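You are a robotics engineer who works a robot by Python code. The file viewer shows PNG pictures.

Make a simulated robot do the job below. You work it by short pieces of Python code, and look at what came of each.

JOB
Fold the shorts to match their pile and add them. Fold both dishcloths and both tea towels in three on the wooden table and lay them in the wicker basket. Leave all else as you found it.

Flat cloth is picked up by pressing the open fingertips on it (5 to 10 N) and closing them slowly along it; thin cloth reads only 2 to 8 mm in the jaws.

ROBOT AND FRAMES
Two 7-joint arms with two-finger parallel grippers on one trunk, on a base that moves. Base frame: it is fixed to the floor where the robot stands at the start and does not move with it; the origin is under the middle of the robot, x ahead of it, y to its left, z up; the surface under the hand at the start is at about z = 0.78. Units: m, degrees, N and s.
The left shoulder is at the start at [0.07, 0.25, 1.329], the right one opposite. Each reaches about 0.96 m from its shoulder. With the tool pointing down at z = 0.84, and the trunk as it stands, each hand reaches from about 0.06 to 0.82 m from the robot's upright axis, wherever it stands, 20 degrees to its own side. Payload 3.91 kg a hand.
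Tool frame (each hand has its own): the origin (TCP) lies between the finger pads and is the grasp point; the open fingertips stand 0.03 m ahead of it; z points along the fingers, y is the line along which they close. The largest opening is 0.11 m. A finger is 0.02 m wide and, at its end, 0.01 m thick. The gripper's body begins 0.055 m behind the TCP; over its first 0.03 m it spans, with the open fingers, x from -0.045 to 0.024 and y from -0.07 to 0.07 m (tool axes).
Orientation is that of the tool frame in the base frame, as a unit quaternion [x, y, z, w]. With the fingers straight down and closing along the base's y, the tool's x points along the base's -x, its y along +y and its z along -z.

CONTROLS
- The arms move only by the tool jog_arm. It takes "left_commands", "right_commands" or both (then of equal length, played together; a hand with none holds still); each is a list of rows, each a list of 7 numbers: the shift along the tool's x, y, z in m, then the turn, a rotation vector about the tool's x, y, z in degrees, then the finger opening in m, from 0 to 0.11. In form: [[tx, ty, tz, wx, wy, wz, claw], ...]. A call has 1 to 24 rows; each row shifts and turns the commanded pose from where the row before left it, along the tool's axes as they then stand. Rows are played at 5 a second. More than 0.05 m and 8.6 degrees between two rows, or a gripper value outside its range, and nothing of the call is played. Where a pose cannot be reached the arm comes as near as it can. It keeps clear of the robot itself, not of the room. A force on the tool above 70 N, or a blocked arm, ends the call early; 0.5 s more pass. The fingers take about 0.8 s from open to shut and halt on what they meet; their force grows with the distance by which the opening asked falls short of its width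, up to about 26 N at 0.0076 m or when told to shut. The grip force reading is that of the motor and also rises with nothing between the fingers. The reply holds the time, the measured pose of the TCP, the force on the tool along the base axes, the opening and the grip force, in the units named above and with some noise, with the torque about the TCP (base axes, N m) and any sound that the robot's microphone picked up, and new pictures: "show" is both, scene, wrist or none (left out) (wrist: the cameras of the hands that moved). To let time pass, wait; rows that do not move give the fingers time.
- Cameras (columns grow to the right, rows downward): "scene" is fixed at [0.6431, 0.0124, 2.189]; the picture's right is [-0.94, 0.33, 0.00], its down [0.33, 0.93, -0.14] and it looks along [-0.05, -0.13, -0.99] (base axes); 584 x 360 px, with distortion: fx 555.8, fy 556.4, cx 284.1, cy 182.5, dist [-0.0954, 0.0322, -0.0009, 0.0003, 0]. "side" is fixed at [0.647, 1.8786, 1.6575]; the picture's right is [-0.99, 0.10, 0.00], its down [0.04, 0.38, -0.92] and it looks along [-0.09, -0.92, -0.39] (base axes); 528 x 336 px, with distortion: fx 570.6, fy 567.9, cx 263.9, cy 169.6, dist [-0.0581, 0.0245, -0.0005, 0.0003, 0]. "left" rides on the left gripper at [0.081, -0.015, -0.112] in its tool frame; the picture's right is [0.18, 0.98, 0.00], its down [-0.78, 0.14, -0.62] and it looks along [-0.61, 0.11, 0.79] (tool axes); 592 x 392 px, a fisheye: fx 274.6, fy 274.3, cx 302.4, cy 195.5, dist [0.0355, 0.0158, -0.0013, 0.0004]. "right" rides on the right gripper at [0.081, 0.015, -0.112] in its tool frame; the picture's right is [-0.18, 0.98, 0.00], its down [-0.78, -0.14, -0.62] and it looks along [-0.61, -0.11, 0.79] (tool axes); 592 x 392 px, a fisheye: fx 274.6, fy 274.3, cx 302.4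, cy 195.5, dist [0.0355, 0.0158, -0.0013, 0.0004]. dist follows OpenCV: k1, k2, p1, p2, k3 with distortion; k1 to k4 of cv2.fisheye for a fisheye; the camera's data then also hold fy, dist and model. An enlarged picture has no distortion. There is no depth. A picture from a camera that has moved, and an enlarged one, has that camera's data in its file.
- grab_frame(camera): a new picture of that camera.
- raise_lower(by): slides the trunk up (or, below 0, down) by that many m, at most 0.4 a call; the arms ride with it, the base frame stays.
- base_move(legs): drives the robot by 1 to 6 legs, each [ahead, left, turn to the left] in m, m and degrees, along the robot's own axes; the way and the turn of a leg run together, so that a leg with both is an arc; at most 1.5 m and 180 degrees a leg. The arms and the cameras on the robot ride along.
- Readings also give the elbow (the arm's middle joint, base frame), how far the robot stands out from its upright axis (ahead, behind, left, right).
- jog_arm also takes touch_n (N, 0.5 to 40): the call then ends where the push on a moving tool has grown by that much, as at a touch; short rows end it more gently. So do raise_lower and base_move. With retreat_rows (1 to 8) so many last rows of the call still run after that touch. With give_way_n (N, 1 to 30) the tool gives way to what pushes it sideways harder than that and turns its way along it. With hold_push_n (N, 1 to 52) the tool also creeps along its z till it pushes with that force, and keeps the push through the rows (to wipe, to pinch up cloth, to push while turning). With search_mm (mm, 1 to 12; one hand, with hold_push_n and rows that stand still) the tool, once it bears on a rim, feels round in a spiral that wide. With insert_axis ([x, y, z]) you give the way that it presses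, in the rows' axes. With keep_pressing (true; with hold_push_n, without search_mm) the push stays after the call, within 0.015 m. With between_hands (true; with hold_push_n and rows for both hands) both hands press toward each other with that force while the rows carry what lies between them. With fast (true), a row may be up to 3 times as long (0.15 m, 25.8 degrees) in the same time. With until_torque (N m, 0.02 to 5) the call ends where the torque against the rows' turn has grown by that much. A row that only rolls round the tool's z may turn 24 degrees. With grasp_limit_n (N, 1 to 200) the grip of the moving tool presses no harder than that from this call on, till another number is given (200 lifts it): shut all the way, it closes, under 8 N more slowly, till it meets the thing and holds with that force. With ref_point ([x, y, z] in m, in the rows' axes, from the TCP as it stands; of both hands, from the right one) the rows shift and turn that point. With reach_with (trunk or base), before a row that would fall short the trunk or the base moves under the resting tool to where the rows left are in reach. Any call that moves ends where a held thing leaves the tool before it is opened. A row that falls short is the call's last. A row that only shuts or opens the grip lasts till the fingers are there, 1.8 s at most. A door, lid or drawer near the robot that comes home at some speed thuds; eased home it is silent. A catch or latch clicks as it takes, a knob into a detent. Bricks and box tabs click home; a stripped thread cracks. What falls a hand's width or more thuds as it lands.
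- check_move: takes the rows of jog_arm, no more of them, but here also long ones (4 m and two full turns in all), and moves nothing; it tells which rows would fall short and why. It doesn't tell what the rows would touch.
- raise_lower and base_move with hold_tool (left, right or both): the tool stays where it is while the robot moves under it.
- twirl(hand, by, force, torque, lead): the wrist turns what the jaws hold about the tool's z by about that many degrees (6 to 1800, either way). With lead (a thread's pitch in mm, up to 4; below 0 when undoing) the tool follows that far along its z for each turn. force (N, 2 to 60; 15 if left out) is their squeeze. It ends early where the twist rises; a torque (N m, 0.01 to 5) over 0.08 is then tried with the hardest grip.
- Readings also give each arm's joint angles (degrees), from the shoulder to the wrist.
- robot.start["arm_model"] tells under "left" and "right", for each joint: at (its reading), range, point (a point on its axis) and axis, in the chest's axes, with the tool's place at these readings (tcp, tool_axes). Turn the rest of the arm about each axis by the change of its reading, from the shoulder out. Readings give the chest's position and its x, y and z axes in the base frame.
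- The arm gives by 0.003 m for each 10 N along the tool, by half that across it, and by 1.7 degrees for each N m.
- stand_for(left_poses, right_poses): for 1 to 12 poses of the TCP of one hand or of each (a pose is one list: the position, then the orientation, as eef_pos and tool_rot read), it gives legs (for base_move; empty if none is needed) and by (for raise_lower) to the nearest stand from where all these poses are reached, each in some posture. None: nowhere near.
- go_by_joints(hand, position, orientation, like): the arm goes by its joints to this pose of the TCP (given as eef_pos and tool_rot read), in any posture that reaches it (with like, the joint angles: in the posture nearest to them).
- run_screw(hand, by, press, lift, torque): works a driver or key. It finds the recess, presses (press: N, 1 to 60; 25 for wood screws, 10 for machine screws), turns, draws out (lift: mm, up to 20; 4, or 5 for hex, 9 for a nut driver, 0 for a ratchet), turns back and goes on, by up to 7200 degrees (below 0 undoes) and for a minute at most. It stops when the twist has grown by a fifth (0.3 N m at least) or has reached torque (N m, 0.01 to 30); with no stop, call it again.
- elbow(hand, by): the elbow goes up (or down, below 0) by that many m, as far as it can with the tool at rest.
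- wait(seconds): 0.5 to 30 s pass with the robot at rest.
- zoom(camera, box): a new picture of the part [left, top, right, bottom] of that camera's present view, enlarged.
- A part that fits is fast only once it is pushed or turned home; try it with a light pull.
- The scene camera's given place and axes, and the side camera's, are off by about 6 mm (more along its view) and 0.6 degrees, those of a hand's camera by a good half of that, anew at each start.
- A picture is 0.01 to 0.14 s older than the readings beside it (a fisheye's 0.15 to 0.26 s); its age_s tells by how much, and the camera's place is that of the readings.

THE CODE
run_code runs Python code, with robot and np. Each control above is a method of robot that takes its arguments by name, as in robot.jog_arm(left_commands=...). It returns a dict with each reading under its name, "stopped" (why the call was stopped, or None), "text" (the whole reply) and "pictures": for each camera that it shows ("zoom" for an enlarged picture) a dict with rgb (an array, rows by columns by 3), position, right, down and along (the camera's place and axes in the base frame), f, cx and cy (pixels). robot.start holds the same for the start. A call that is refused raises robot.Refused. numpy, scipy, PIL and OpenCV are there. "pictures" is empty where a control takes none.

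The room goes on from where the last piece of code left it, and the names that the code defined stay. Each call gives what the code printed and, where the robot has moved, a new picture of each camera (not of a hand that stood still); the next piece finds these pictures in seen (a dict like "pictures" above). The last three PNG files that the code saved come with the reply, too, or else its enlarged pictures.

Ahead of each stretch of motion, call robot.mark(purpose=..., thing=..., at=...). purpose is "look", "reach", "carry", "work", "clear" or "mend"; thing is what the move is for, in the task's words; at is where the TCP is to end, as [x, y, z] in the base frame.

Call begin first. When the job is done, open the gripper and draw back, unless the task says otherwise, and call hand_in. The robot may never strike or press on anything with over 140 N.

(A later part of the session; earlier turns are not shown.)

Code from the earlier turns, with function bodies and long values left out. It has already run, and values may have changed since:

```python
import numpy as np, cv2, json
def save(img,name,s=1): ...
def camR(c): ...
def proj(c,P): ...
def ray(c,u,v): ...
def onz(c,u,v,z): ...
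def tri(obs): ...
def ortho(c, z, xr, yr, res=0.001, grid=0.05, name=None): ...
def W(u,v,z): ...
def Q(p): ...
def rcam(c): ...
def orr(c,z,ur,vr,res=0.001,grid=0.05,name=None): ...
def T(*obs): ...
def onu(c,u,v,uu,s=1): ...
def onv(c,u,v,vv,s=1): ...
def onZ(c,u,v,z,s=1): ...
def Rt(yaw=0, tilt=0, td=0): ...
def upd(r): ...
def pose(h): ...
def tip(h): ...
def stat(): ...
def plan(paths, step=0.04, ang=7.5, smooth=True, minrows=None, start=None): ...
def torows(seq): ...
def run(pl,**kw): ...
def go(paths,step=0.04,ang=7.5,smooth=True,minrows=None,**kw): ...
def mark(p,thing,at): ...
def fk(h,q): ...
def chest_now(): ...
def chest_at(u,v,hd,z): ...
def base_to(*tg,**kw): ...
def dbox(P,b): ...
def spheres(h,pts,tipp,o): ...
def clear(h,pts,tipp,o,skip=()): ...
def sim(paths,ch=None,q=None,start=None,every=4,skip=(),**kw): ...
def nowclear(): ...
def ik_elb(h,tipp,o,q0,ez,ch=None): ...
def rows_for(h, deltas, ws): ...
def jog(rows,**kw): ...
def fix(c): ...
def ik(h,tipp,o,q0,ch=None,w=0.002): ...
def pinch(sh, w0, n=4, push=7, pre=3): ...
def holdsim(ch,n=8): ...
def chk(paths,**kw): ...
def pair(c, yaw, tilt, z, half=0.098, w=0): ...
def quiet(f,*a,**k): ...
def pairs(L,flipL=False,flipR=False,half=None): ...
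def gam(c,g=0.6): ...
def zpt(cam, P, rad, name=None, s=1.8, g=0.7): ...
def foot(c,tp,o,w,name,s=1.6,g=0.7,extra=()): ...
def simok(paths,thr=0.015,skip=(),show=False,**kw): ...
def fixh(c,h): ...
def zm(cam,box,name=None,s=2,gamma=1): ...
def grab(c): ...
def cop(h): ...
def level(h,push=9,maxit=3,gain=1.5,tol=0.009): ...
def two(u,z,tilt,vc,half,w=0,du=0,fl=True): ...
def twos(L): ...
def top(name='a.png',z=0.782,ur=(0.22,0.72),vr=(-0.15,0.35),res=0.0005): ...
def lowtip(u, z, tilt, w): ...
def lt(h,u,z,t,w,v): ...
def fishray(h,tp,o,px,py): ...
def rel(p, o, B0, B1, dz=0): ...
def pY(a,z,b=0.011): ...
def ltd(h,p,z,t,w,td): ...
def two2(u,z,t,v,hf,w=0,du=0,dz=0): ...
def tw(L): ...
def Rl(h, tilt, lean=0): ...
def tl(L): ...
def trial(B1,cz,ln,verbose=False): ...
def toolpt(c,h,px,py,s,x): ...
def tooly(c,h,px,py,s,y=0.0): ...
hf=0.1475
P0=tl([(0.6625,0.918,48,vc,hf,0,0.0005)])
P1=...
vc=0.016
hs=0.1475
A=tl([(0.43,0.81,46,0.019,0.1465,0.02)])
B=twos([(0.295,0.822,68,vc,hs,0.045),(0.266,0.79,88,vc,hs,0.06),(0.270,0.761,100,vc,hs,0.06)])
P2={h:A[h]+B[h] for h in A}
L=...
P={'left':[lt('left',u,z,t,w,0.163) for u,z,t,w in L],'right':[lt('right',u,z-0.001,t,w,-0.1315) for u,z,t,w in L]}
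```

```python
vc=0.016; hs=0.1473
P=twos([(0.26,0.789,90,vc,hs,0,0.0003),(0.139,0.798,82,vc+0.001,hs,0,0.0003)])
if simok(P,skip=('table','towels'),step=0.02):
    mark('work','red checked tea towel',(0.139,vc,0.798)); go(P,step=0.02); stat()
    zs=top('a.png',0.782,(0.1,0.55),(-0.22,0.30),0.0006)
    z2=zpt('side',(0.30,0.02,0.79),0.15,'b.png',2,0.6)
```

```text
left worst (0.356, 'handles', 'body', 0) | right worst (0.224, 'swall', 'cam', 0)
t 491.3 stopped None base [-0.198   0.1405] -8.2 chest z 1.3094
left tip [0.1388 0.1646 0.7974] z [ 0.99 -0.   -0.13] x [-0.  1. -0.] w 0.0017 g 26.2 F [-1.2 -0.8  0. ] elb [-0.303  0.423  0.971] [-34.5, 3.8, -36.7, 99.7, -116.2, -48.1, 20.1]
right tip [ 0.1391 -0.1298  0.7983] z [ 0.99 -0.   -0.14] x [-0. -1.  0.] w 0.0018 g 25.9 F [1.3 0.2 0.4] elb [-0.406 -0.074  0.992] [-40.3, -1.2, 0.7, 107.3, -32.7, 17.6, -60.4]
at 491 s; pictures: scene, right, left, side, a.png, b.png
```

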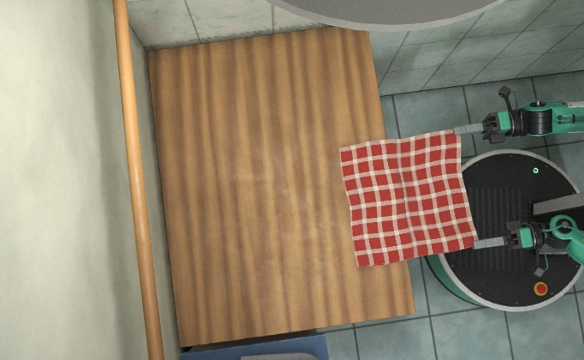

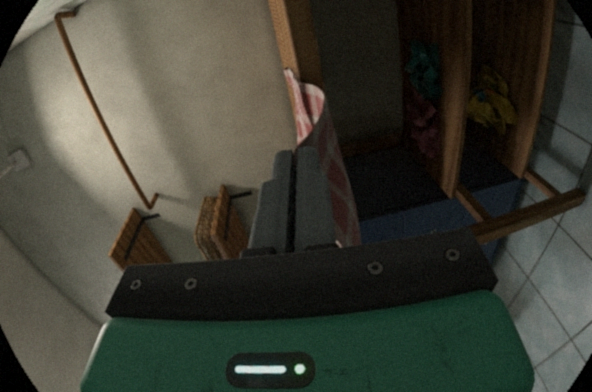

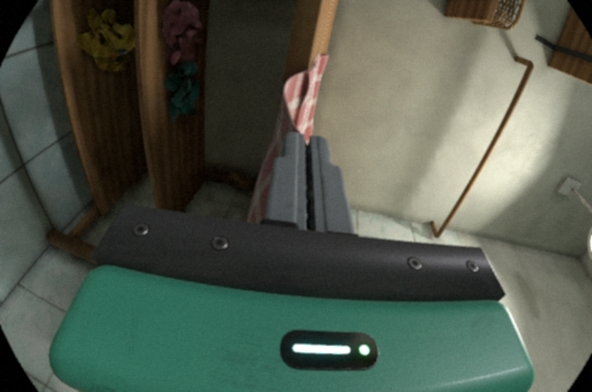

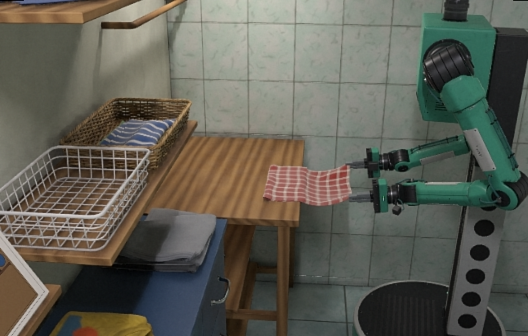

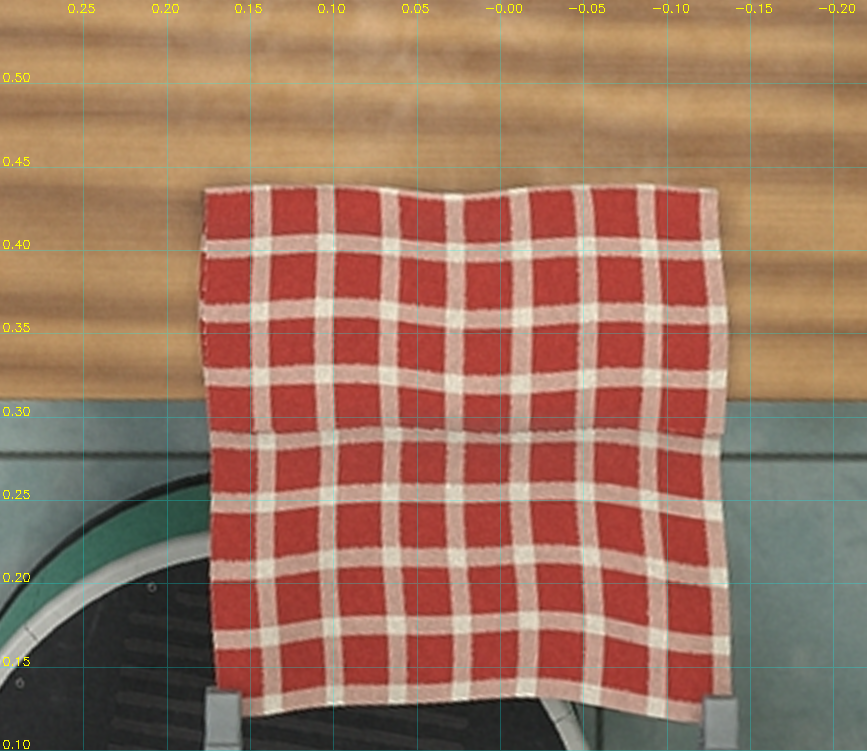

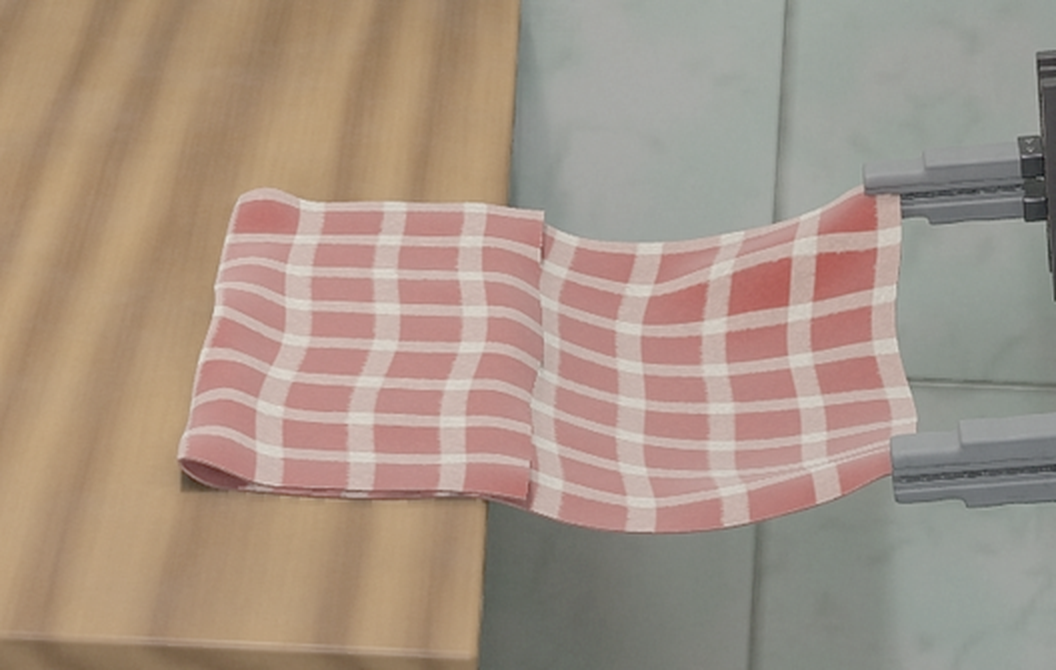

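```python
P=twos([(0.169,0.850,72,0.018,hs,0,0),(0.217,0.896,56,0.019,hs,0,0),(0.281,0.913,35,0.020,hs,0,0),(0.351,0.865,10,0.021,hs,0,0),(0.407,0.805,-10,0.022,hs,0,-0.0005)])
if simok(P,skip=('table','towels'),step=0.018):
    mark('work','red checked tea towel',(0.407,0.022,0.805)); go(P,step=0.018); stat()
    zs=top('a.png',0.782,(0.2,0.55),(-0.22,0.30),0.0006)
    z2=zpt('side',(0.36,0.02,0.79),0.13,'b.png',2,0.6)
```

```text
left worst (0.175, 'cab', 'body', 22) | right worst (0.135, 'swall', 'elbow', 10)
t 496.9 stopped None base [-0.198   0.1405] -8.2 chest z 1.3096
left tip [0.4073 0.1699 0.8037] z [-0.17 -0.   -0.98] x [ 0.  1. -0.] w 0.0017 g 26.0 F [-0.2  0.2  0.3] elb [0.093 0.283 0.968] [27.2, -9.1, -6.8, 73.4, -1.7, -110.9, -71.5]
right tip [ 0.409  -0.1239  0.8038] z [-0.17  0.   -0.98] x [ 0. -1. -0.] w 0.0018 g 26.1 F [-0.6 -0.3 -0.1] elb [ 0.081 -0.198  1.006] [37.6, 7.6, -28.0, 64.1, 24.7, -105.1, -76.8]
at 497 s; pictures: scene, right, left, side, a.png, b.png
```

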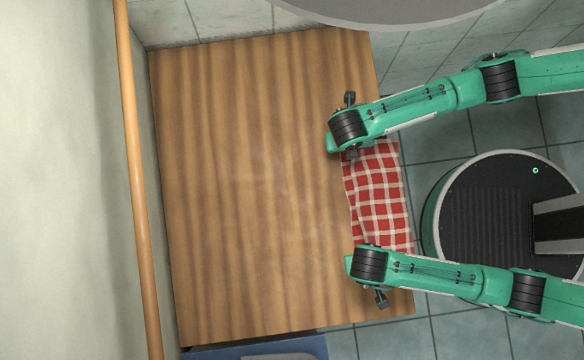

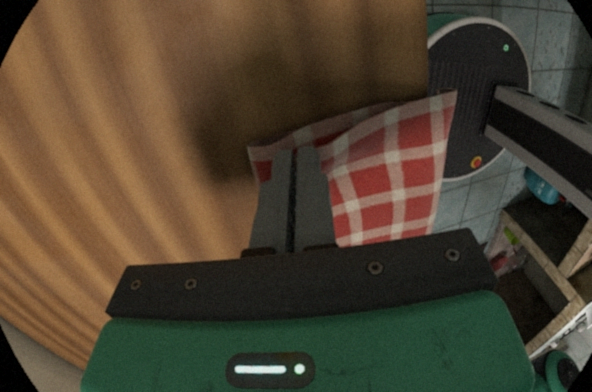

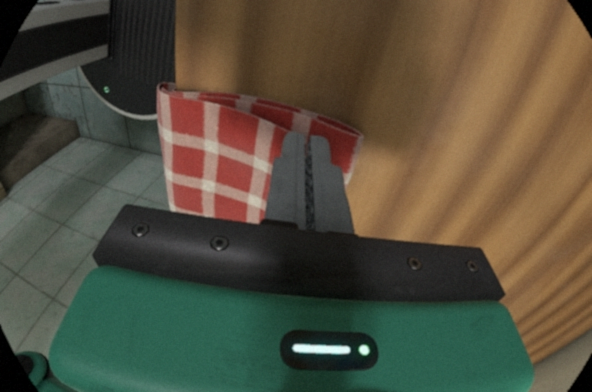

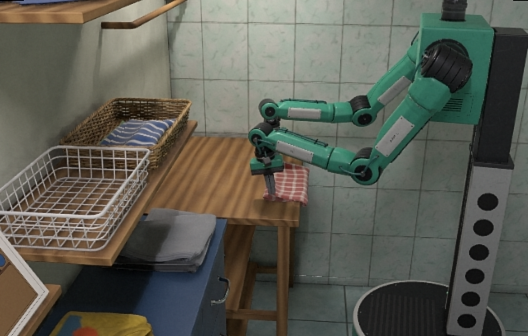

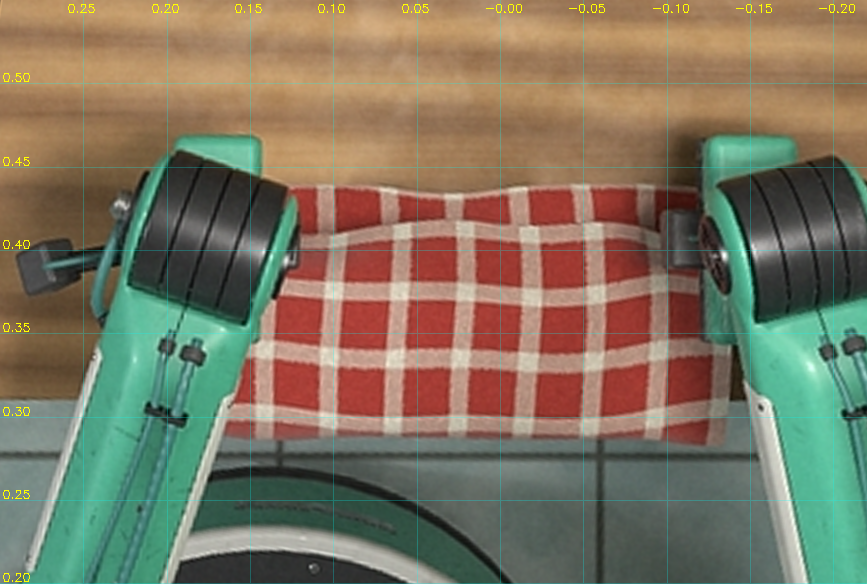

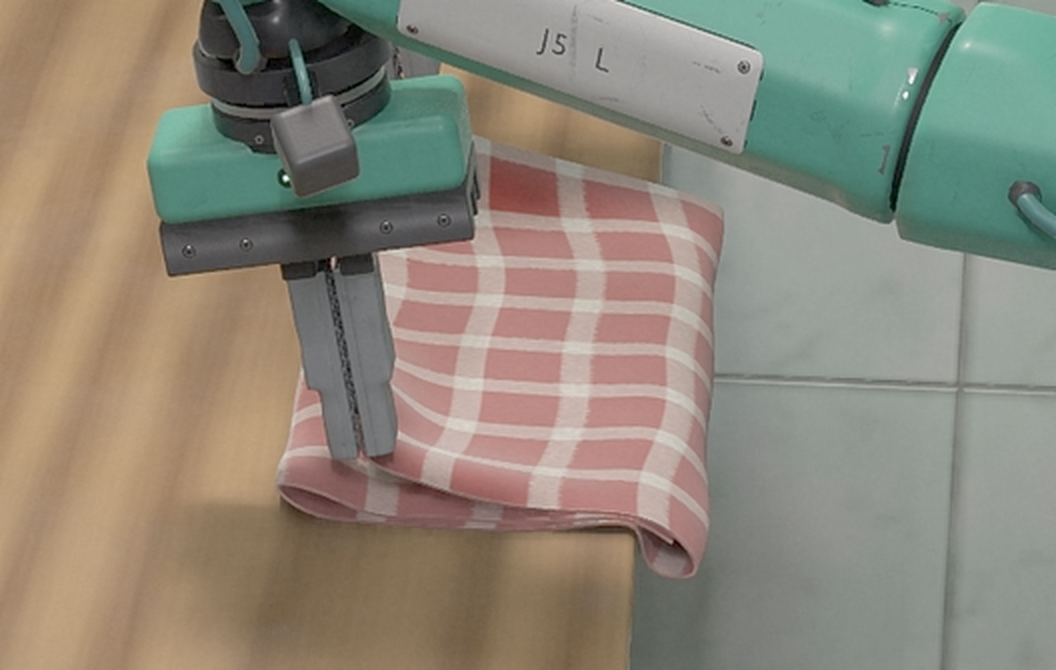

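```python
P1=twos([(0.4135,0.801,-12,0.0245,hs,0,0.002)])
go(P1,minrows=[2]); stat()
z2=zpt('side',(0.36,0.02,0.79),0.13,'b.png',2,0.6)
zl=zm('left',(140,50,380,230),'a.png',1.4,0.6); zr=zm('right',(230,70,470,250),'c.png',1.4,0.6)
```

```text
t 498.5 stopped None base [-0.198   0.1405] -8.2 chest z 1.3096
left tip [0.4147 0.1711 0.8024] z [-0.21  0.01 -0.98] x [0.   1.   0.01] w 0.0017 g 26.3 F [-0.1 -0.1  0.4] elb [0.107 0.283 0.976] [29.5, -8.9, -6.2, 69.6, -1.2, -111.4, -71.6]
right tip [ 0.4099 -0.1244  0.8003] z [-0.21 -0.   -0.98] x [ 0. -1. -0.] w 0.0018 g 26.0 F [-0.5  0.  -0.2] elb [ 0.088 -0.195  1.011] [38.8, 7.0, -28.3, 61.2, 24.9, -105.5, -77.3]
at 499 s; pictures: scene, right, left, side, b.png, a.png, c.png
```

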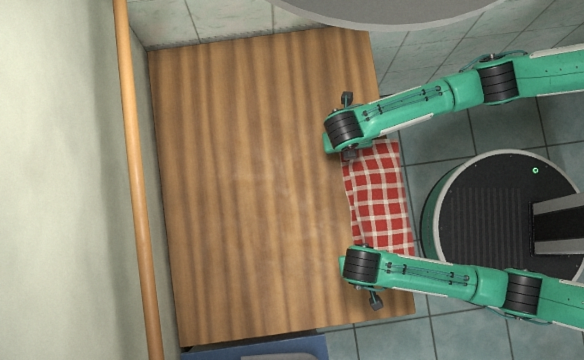

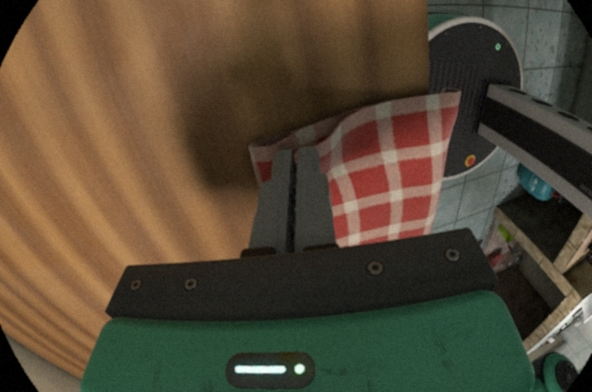

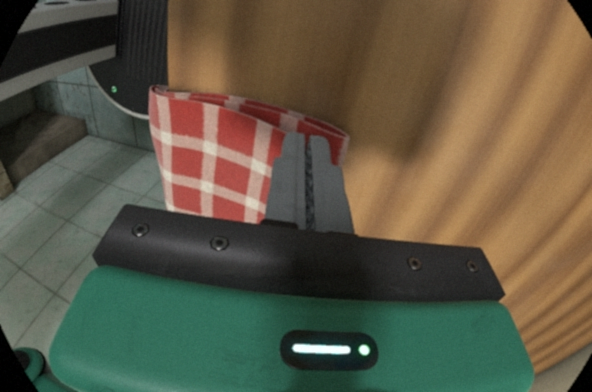

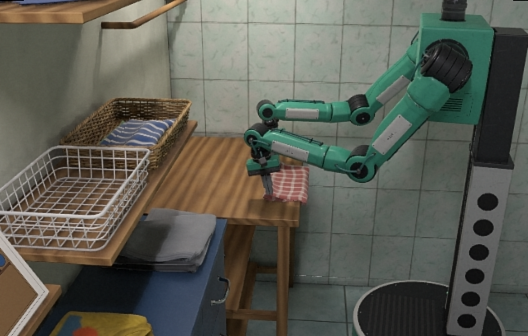

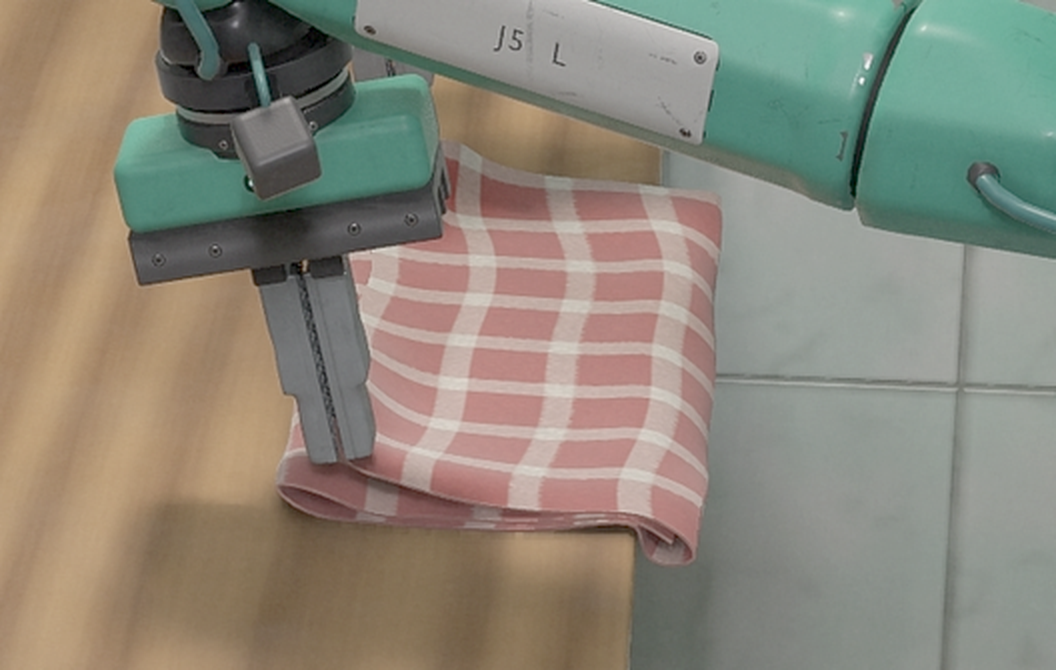

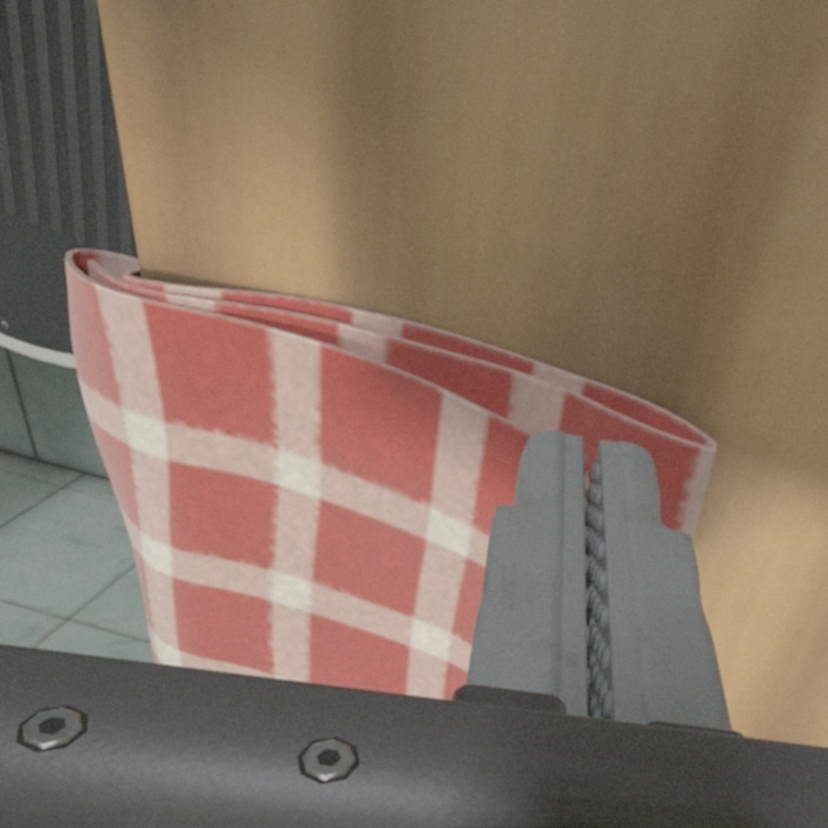

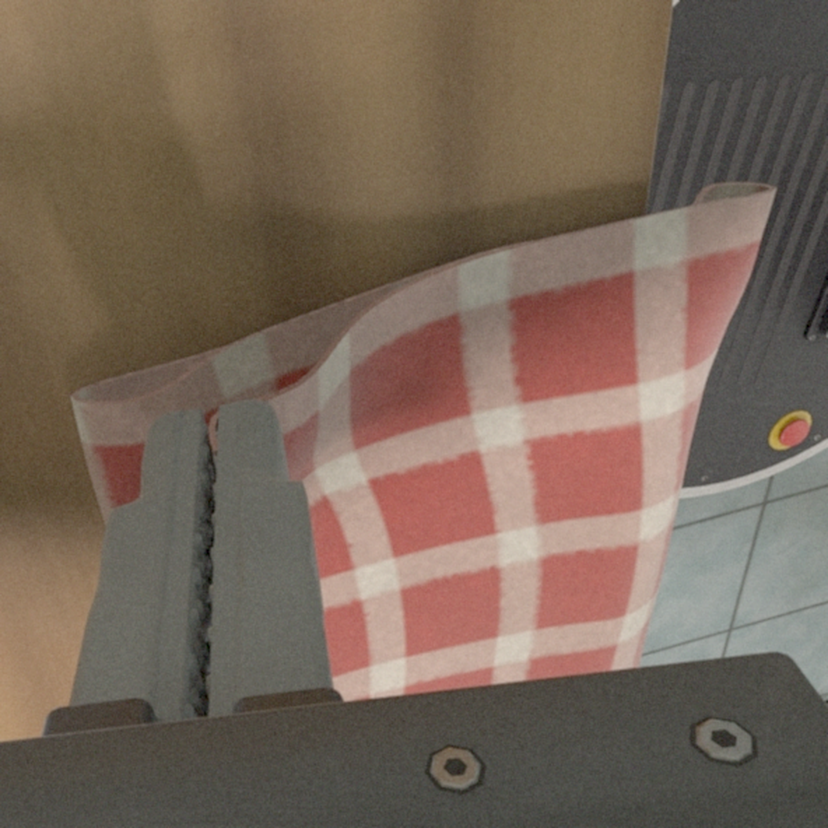

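```python
P1=twos([(0.4135,0.8035,-12,0.024,hs,0.017,0.002),(0.4135,0.8035,-12,0.024,hs,0.017,0.002)])
go(P1,minrows=[2,1])
vc=0.02; hs=0.144
P2=twos([(0.426,0.808,-12,0.024,0.147,0.018,0.001),(0.447,0.824,-8,0.023,0.147,0.02,0),(0.425,0.862,10,vc,hs,0.03,0),(0.33,0.862,45,vc,hs,0.045,0),(0.280,0.832,72,vc,hs,0.06,0),(0.256,0.795,92,vc,hs,0.066,0),(0.264,0.770,102,vc,hs,0.068,0)])
st=[0.008,0.014,0.025,0.035,0.03,0.022,0.018]
if simok(P2,skip=('table','towels'),step=st):
    mark('reach','red checked tea towel',(0.264,vc,0.77)); go(P2,step=st); stat()
    zs=top('a.png',0.782,(0.2,0.55),(-0.22,0.30),0.0006)
    z2=zpt('side',(0.34,0.02,0.78),0.13,'b.png',2,0.6)
    zl=zm('left',(260,85,350,175),None); zr=zm('right',(260,90,350,180),None)
    save(np.concatenate([255*(zl['rgb']/255.)**0.45,255*(zr['rgb']/255.)**0.45],1),'c.png',1)
```

```text
left worst (0.16, 'shelf', 'wrist', 4) | right worst (0.122, 'swall', 'elbow', 12)
t 504.1 stopped None base [-0.198   0.1405] -8.2 chest z 1.3088
left tip [0.2636 0.1643 0.7705] z [0.98 0.   0.21] x [-0.  1.  0.] w 0.0666 g 0.0 F [-1.3 -0.3 -0.1] elb [-0.139  0.423  0.914] [-9.5, 7.6, -44.5, 74.6, -121.1, -65.7, 37.8]
right tip [ 0.2648 -0.1241  0.7687] z [0.98 0.   0.21] x [ 0. -1.  0.] w 0.0668 g 0.1 F [1.3 0.1 0.7] elb [-0.249 -0.038  0.925] [-16.5, -10.0, 9.6, 77.7, -31.1, 45.6, -69.7]
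at 504 s; pictures: scene, right, left, side, a.png, b.png, c.png
```

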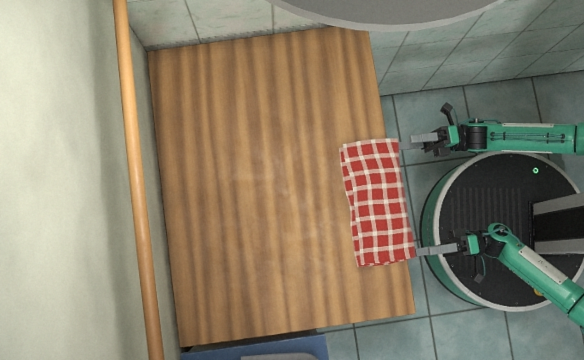

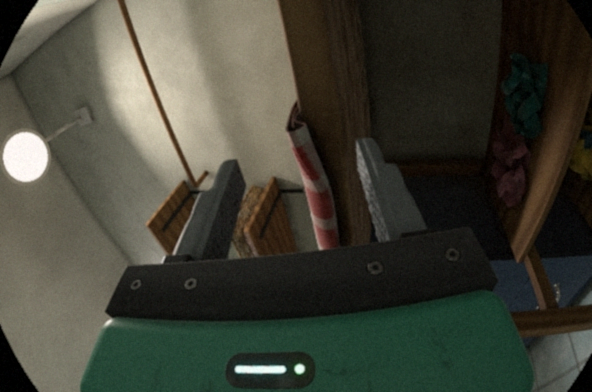

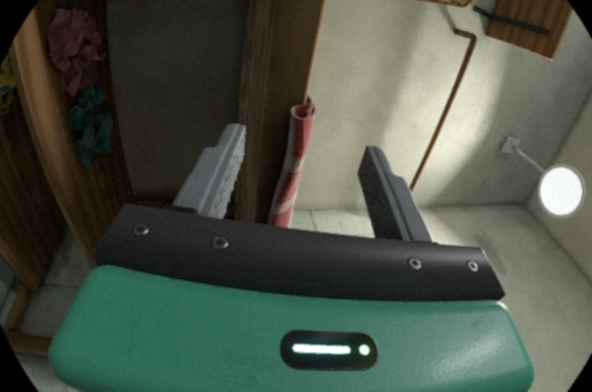

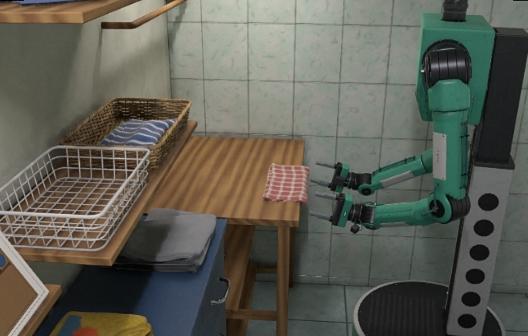

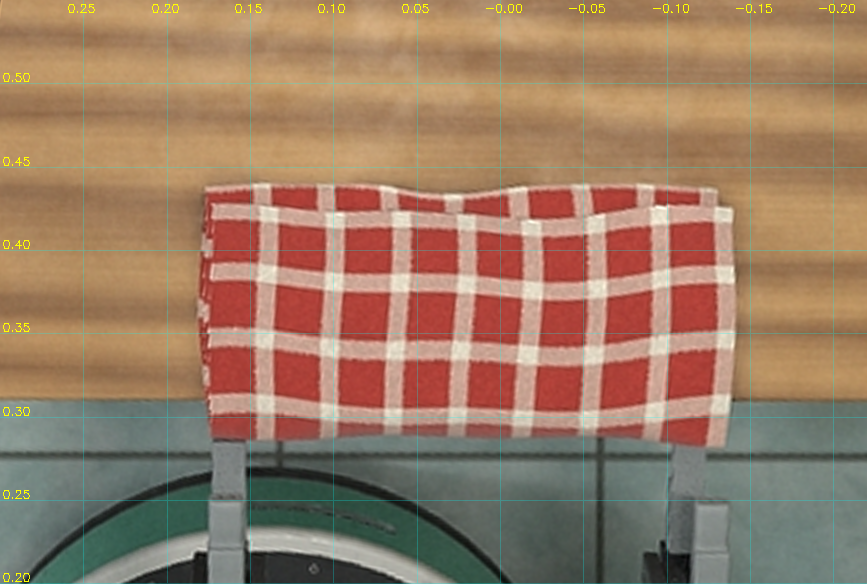

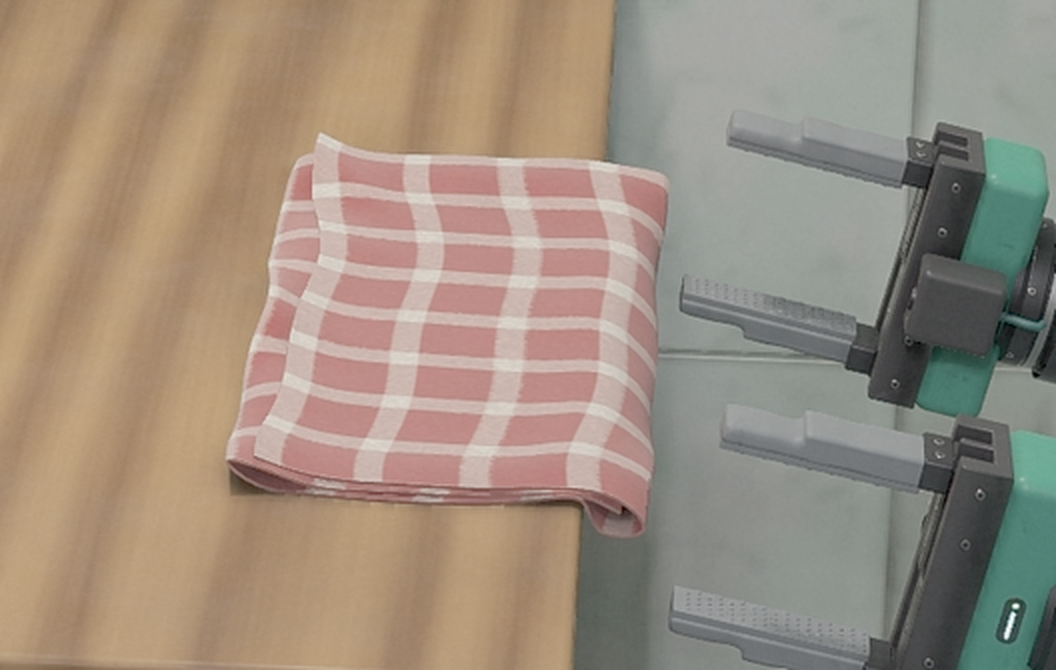

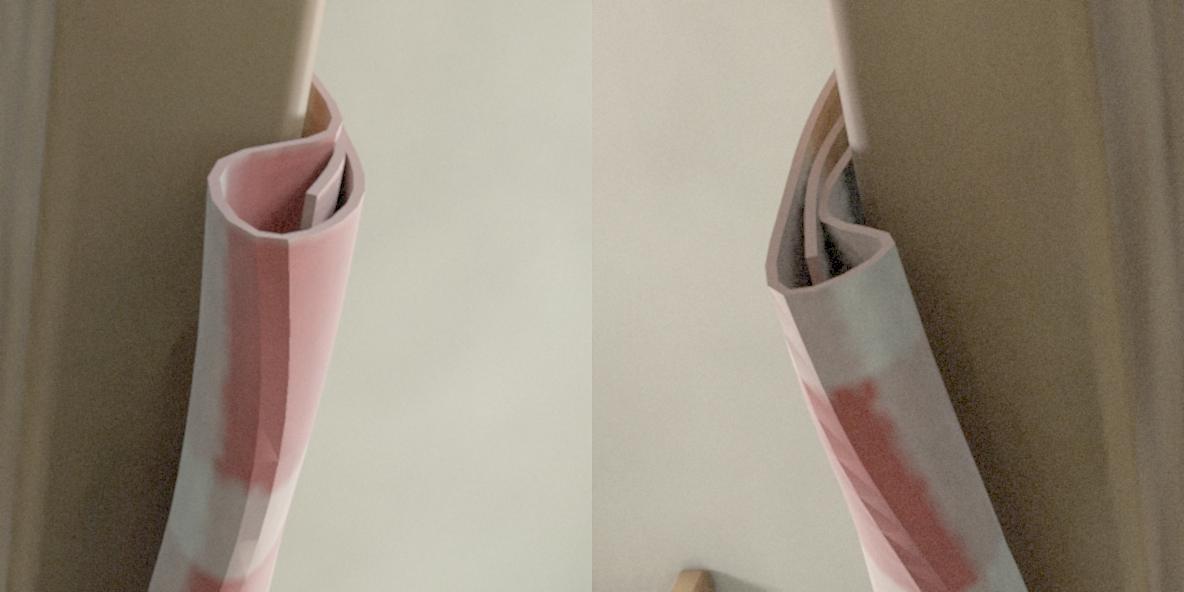

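```python
L=[(0.302,0.748,100,0.06),(0.3025,0.763,97,0.048),(0.3005,0.773,95,0.032),(0.3005,0.778,93,0.014),(0.301,0.7795,92,0.0)]
P={'left':[lt('left',u,z,t,w,0.163) for u,z,t,w in L],'right':[lt('right',u-0.001,z-0.0005,t,w,-0.122) for u,z,t,w in L]}
print(chk(P,step=0.012))
mark('reach','red checked tea towel',(0.301,vc,0.78)); go(P,step=0.012,minrows=[2,2,2,2,2])
jog({h:[[0,0,0,0,0,0,0]]*2 for h in ('left','right')}); stat()
zl=zm('left',(260,90,360,190),'a.png',1.2,0.5); zr=zm('right',(245,100,345,200),'b.png',1.2,0.5)
z2=zpt('side',(0.32,0.06,0.78),0.10,'c.png',2,0.6)
```

```text
every row is in reach
t 507.2 stopped None base [-0.198   0.1405] -8.2 chest z 1.3091
left tip [0.3013 0.163  0.7808] z [1.   0.01 0.04] x [-0.01  1.   -0.01] w 0.0035 g 26.1 F [-1.5 -0.5  4.4] elb [-0.149  0.416  0.915] [-10.9, 6.2, -38.3, 83.0, -111.1, -51.9, 27.0]
right tip [ 0.2992 -0.1224  0.7794] z [ 1.   -0.    0.04] x [-0. -1.  0.] w 0.0034 g 26.1 F [1.4 0.4 0.6] elb [-0.252 -0.053  0.924] [-16.5, -7.6, 4.2, 85.9, -35.4, 26.2, -63.4]
at 507 s; pictures: scene, right, left, side, a.png, b.png, c.png
```

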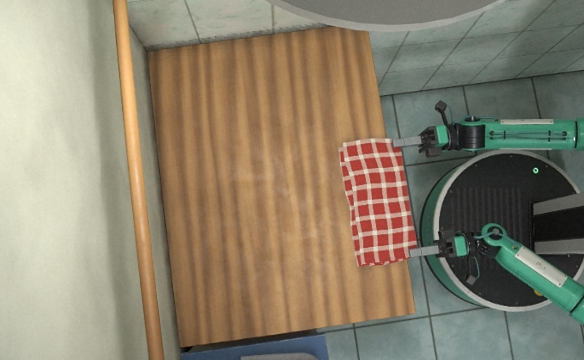

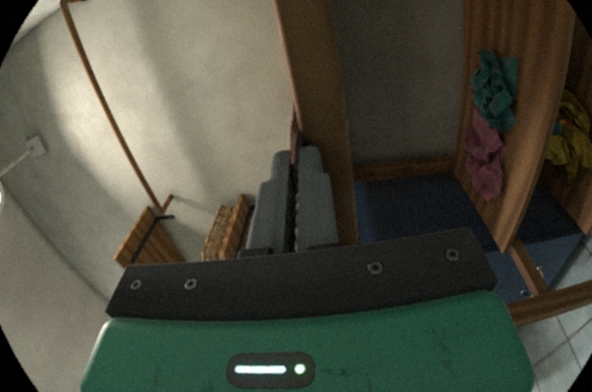

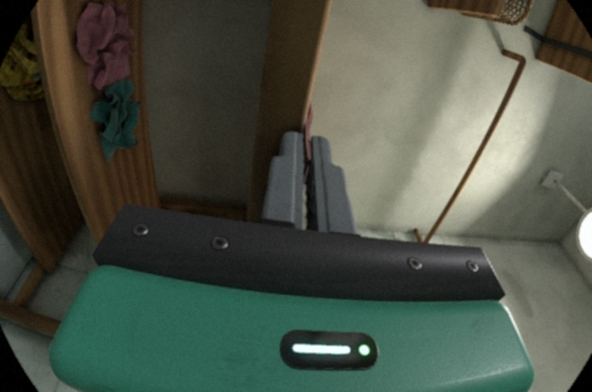

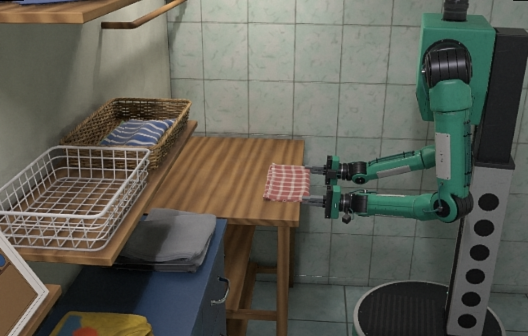

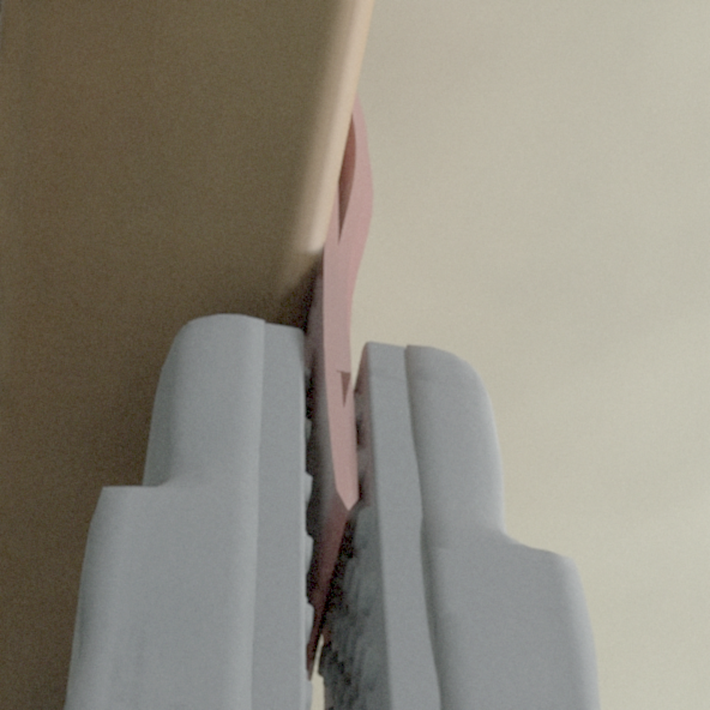

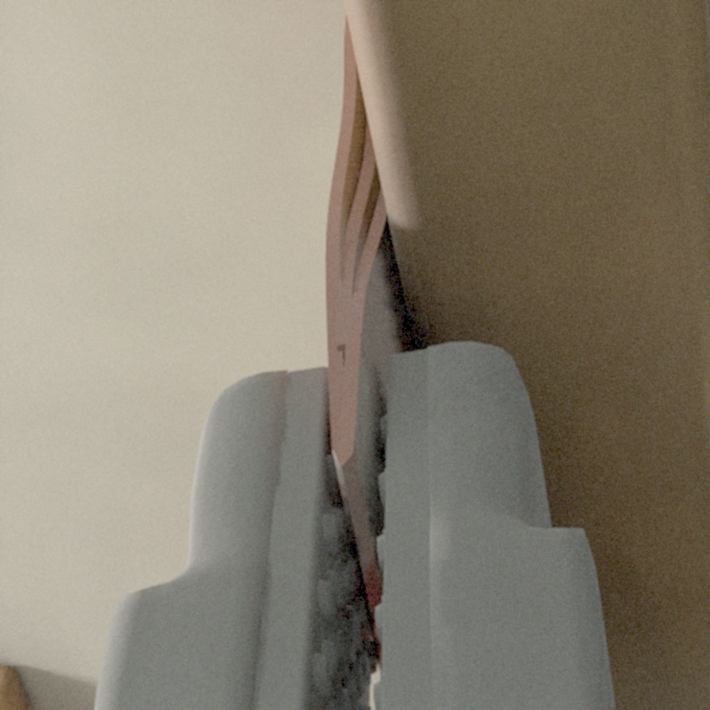

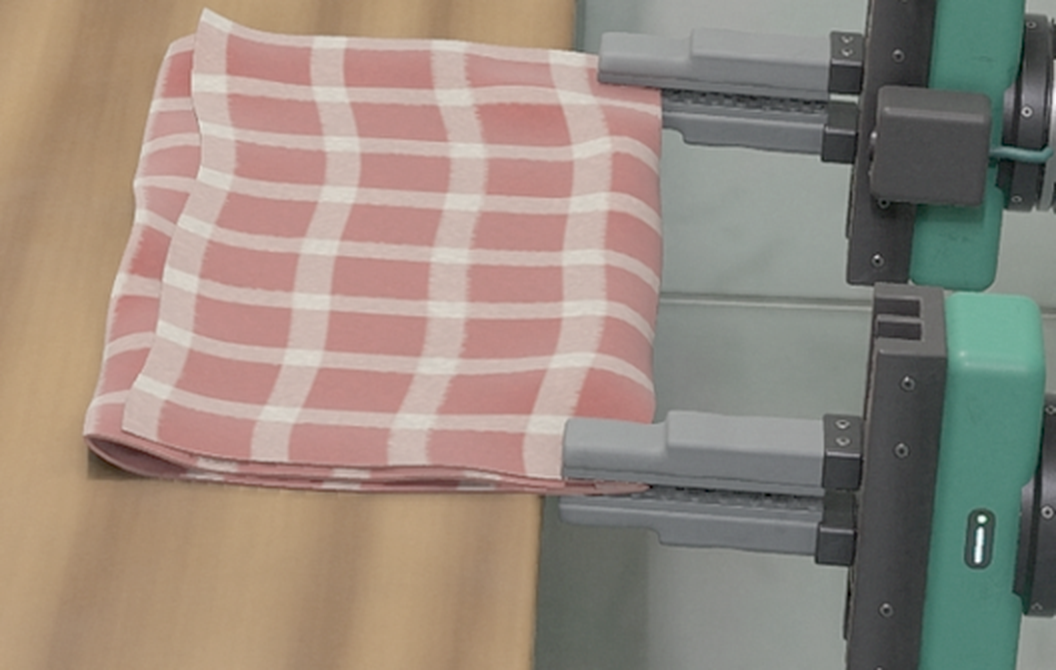

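```python
vc=0.0203; hs=0.1427
Pl=twos([(0.301,0.80,91,vc,hs,0,0.001),(0.32,0.86,88,vc,hs,0,0.001),(0.308,0.95,86,vc,hs,0,0)])
if simok(Pl,skip=('table','towels'),step=[0.012,0.025,0.03]):
    mark('carry','red checked tea towel',(0.705,0.55,1.18)); go(Pl,step=[0.012,0.025,0.03]); upd(robot.raise_lower(by=0.19)); stat()
    z2=zpt('side',(0.32,0.02,1.08),0.14,'a.png',2,0.6)
    z3=zpt('scene',(0.32,0.02,1.08),0.18,'b.png',2,0.6)
```

```text
left worst (0.338, 'cab', 'body', 5) | right worst (0.222, 'swall', 'elbow', 9)
t 512.4 stopped None base [-0.198   0.1405] -8.2 chest z 1.4986
left tip [0.3092 0.1619 1.1377] z [ 1.   -0.01 -0.07] x [0.01 1.   0.01] w 0.0035 g 26.4 F [-1.3 -0.8 -0.1] elb [-0.216  0.372  1.117] [-19.9, -1.8, -29.1, 115.7, -81.6, -35.8, -21.4]
right tip [ 0.3092 -0.1222  1.1389] z [ 1.    0.   -0.08] x [ 0. -1. -0.] w 0.0034 g 26.0 F [1.7 0.4 0.3] elb [-0.275 -0.184  1.119] [-17.1, 12.5, -14.3, 118.8, -30.3, -16.6, -52.5]
at 513 s; pictures: scene, right, left, side, a.png, b.png
```

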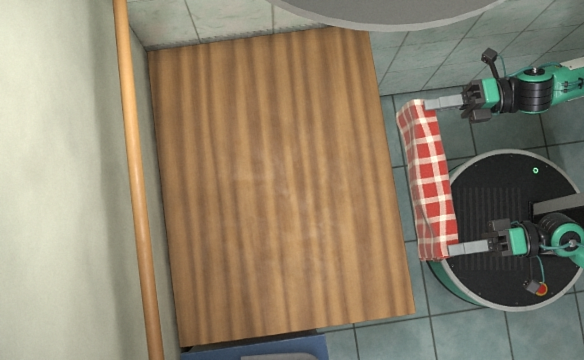

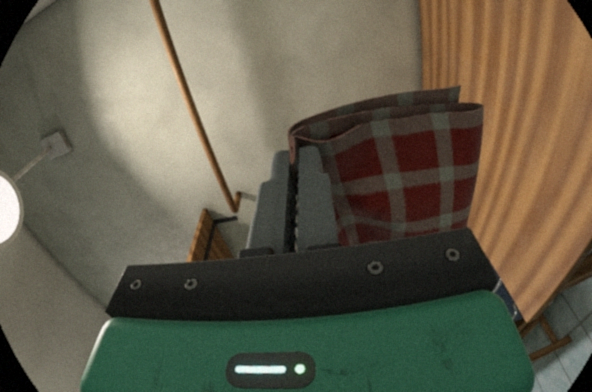

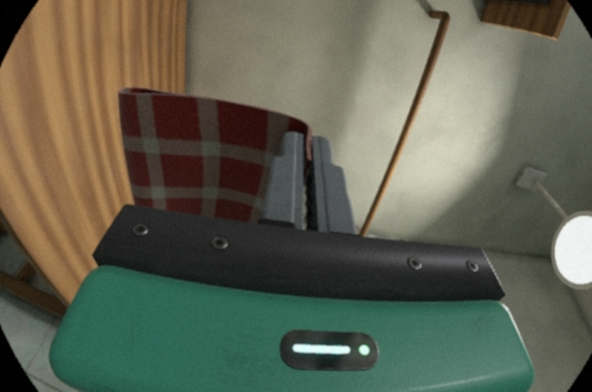

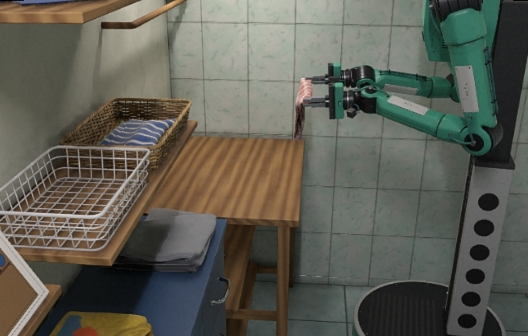

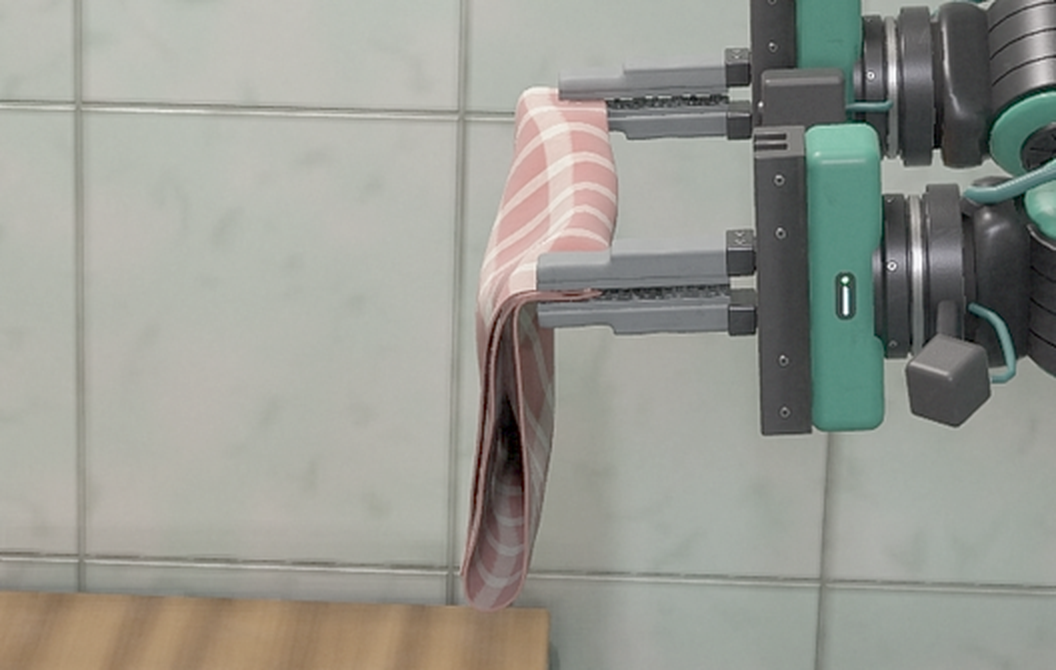

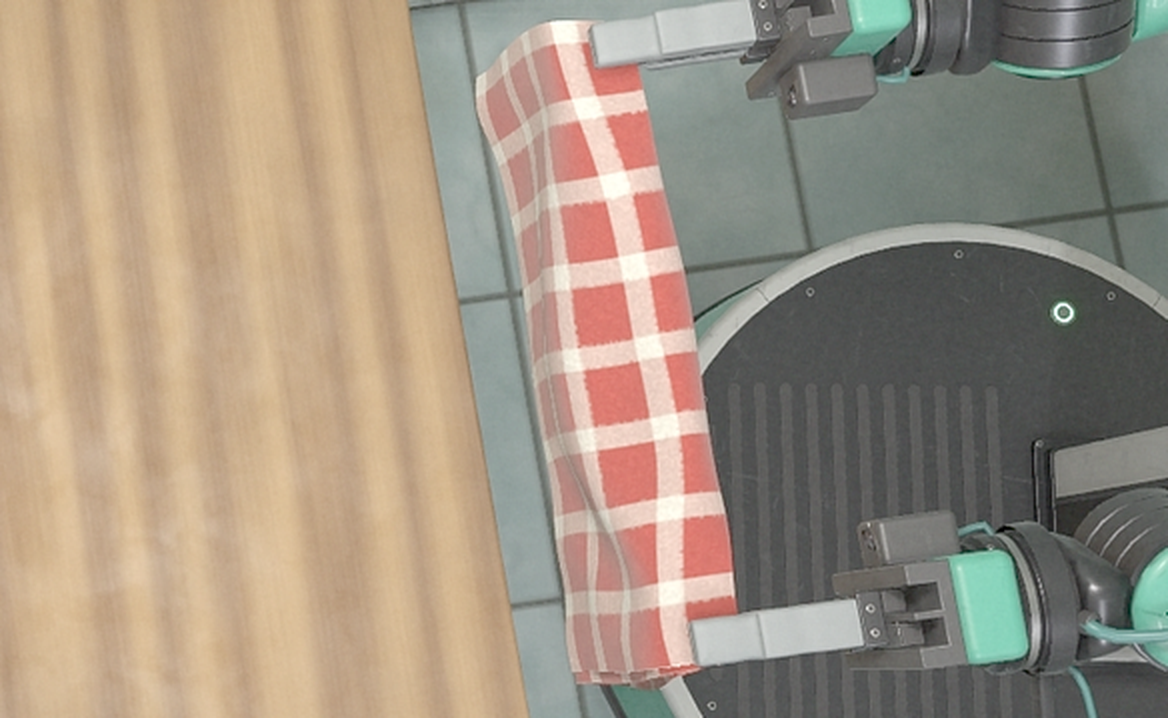

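```python
r=base_to((-0.02,0.667,-8.2))
vb=0.5505; hs=0.1425
Pb=twos([(0.52,1.275,82,vb,hs,0),(0.60,1.35,77,vb,hs,0),(0.72,1.343,71,vb,hs,0),(0.808,1.308,66,vb,hs,0)])
st=[0.035,0.03,0.03,0.02]
if not r['stopped'] and simok(Pb,step=st,skip=('towels',)):
    go(Pb,step=st); stat()
    z2=zpt('side',(0.76,0.55,1.22),0.16,'a.png',2,0.6)
    save(255*(grab('left')['rgb']/255.)**0.55,'b.png',1.7); save(255*(grab('right')['rgb']/255.)**0.7,'c.png',1.7)
```

```text
[[0.10104502882251115, 0.5464812063243876, 3.552713678800501e-15]] None
left worst (0.063, 'upshelf', 'wrist', 16) | right worst (0.063, 'upshelf', 'wrist', 16)
t 521.6 stopped None base [-0.0151  0.6694] -9.3 chest z 1.4989
left tip [0.8078 0.6923 1.3087] z [ 0.92 -0.   -0.4 ] x [0. 1. 0.] w 0.0035 g 25.8 F [-1.3 -1.  -0.2] elb [0.326 0.817 1.184] [34.7, -6.1, -12.1, 93.7, -21.6, -66.2, -69.8]
right tip [0.8075 0.4073 1.3085] z [ 0.92 -0.   -0.4 ] x [-0. -1. -0.] w 0.0034 g 26.1 F [1.3 0.1 0.4] elb [0.29  0.302 1.229] [44.3, 9.9, -27.0, 85.0, 6.8, -57.3, -68.6]
at 523 s; pictures: scene, right, left, side, a.png, b.png, c.png
```

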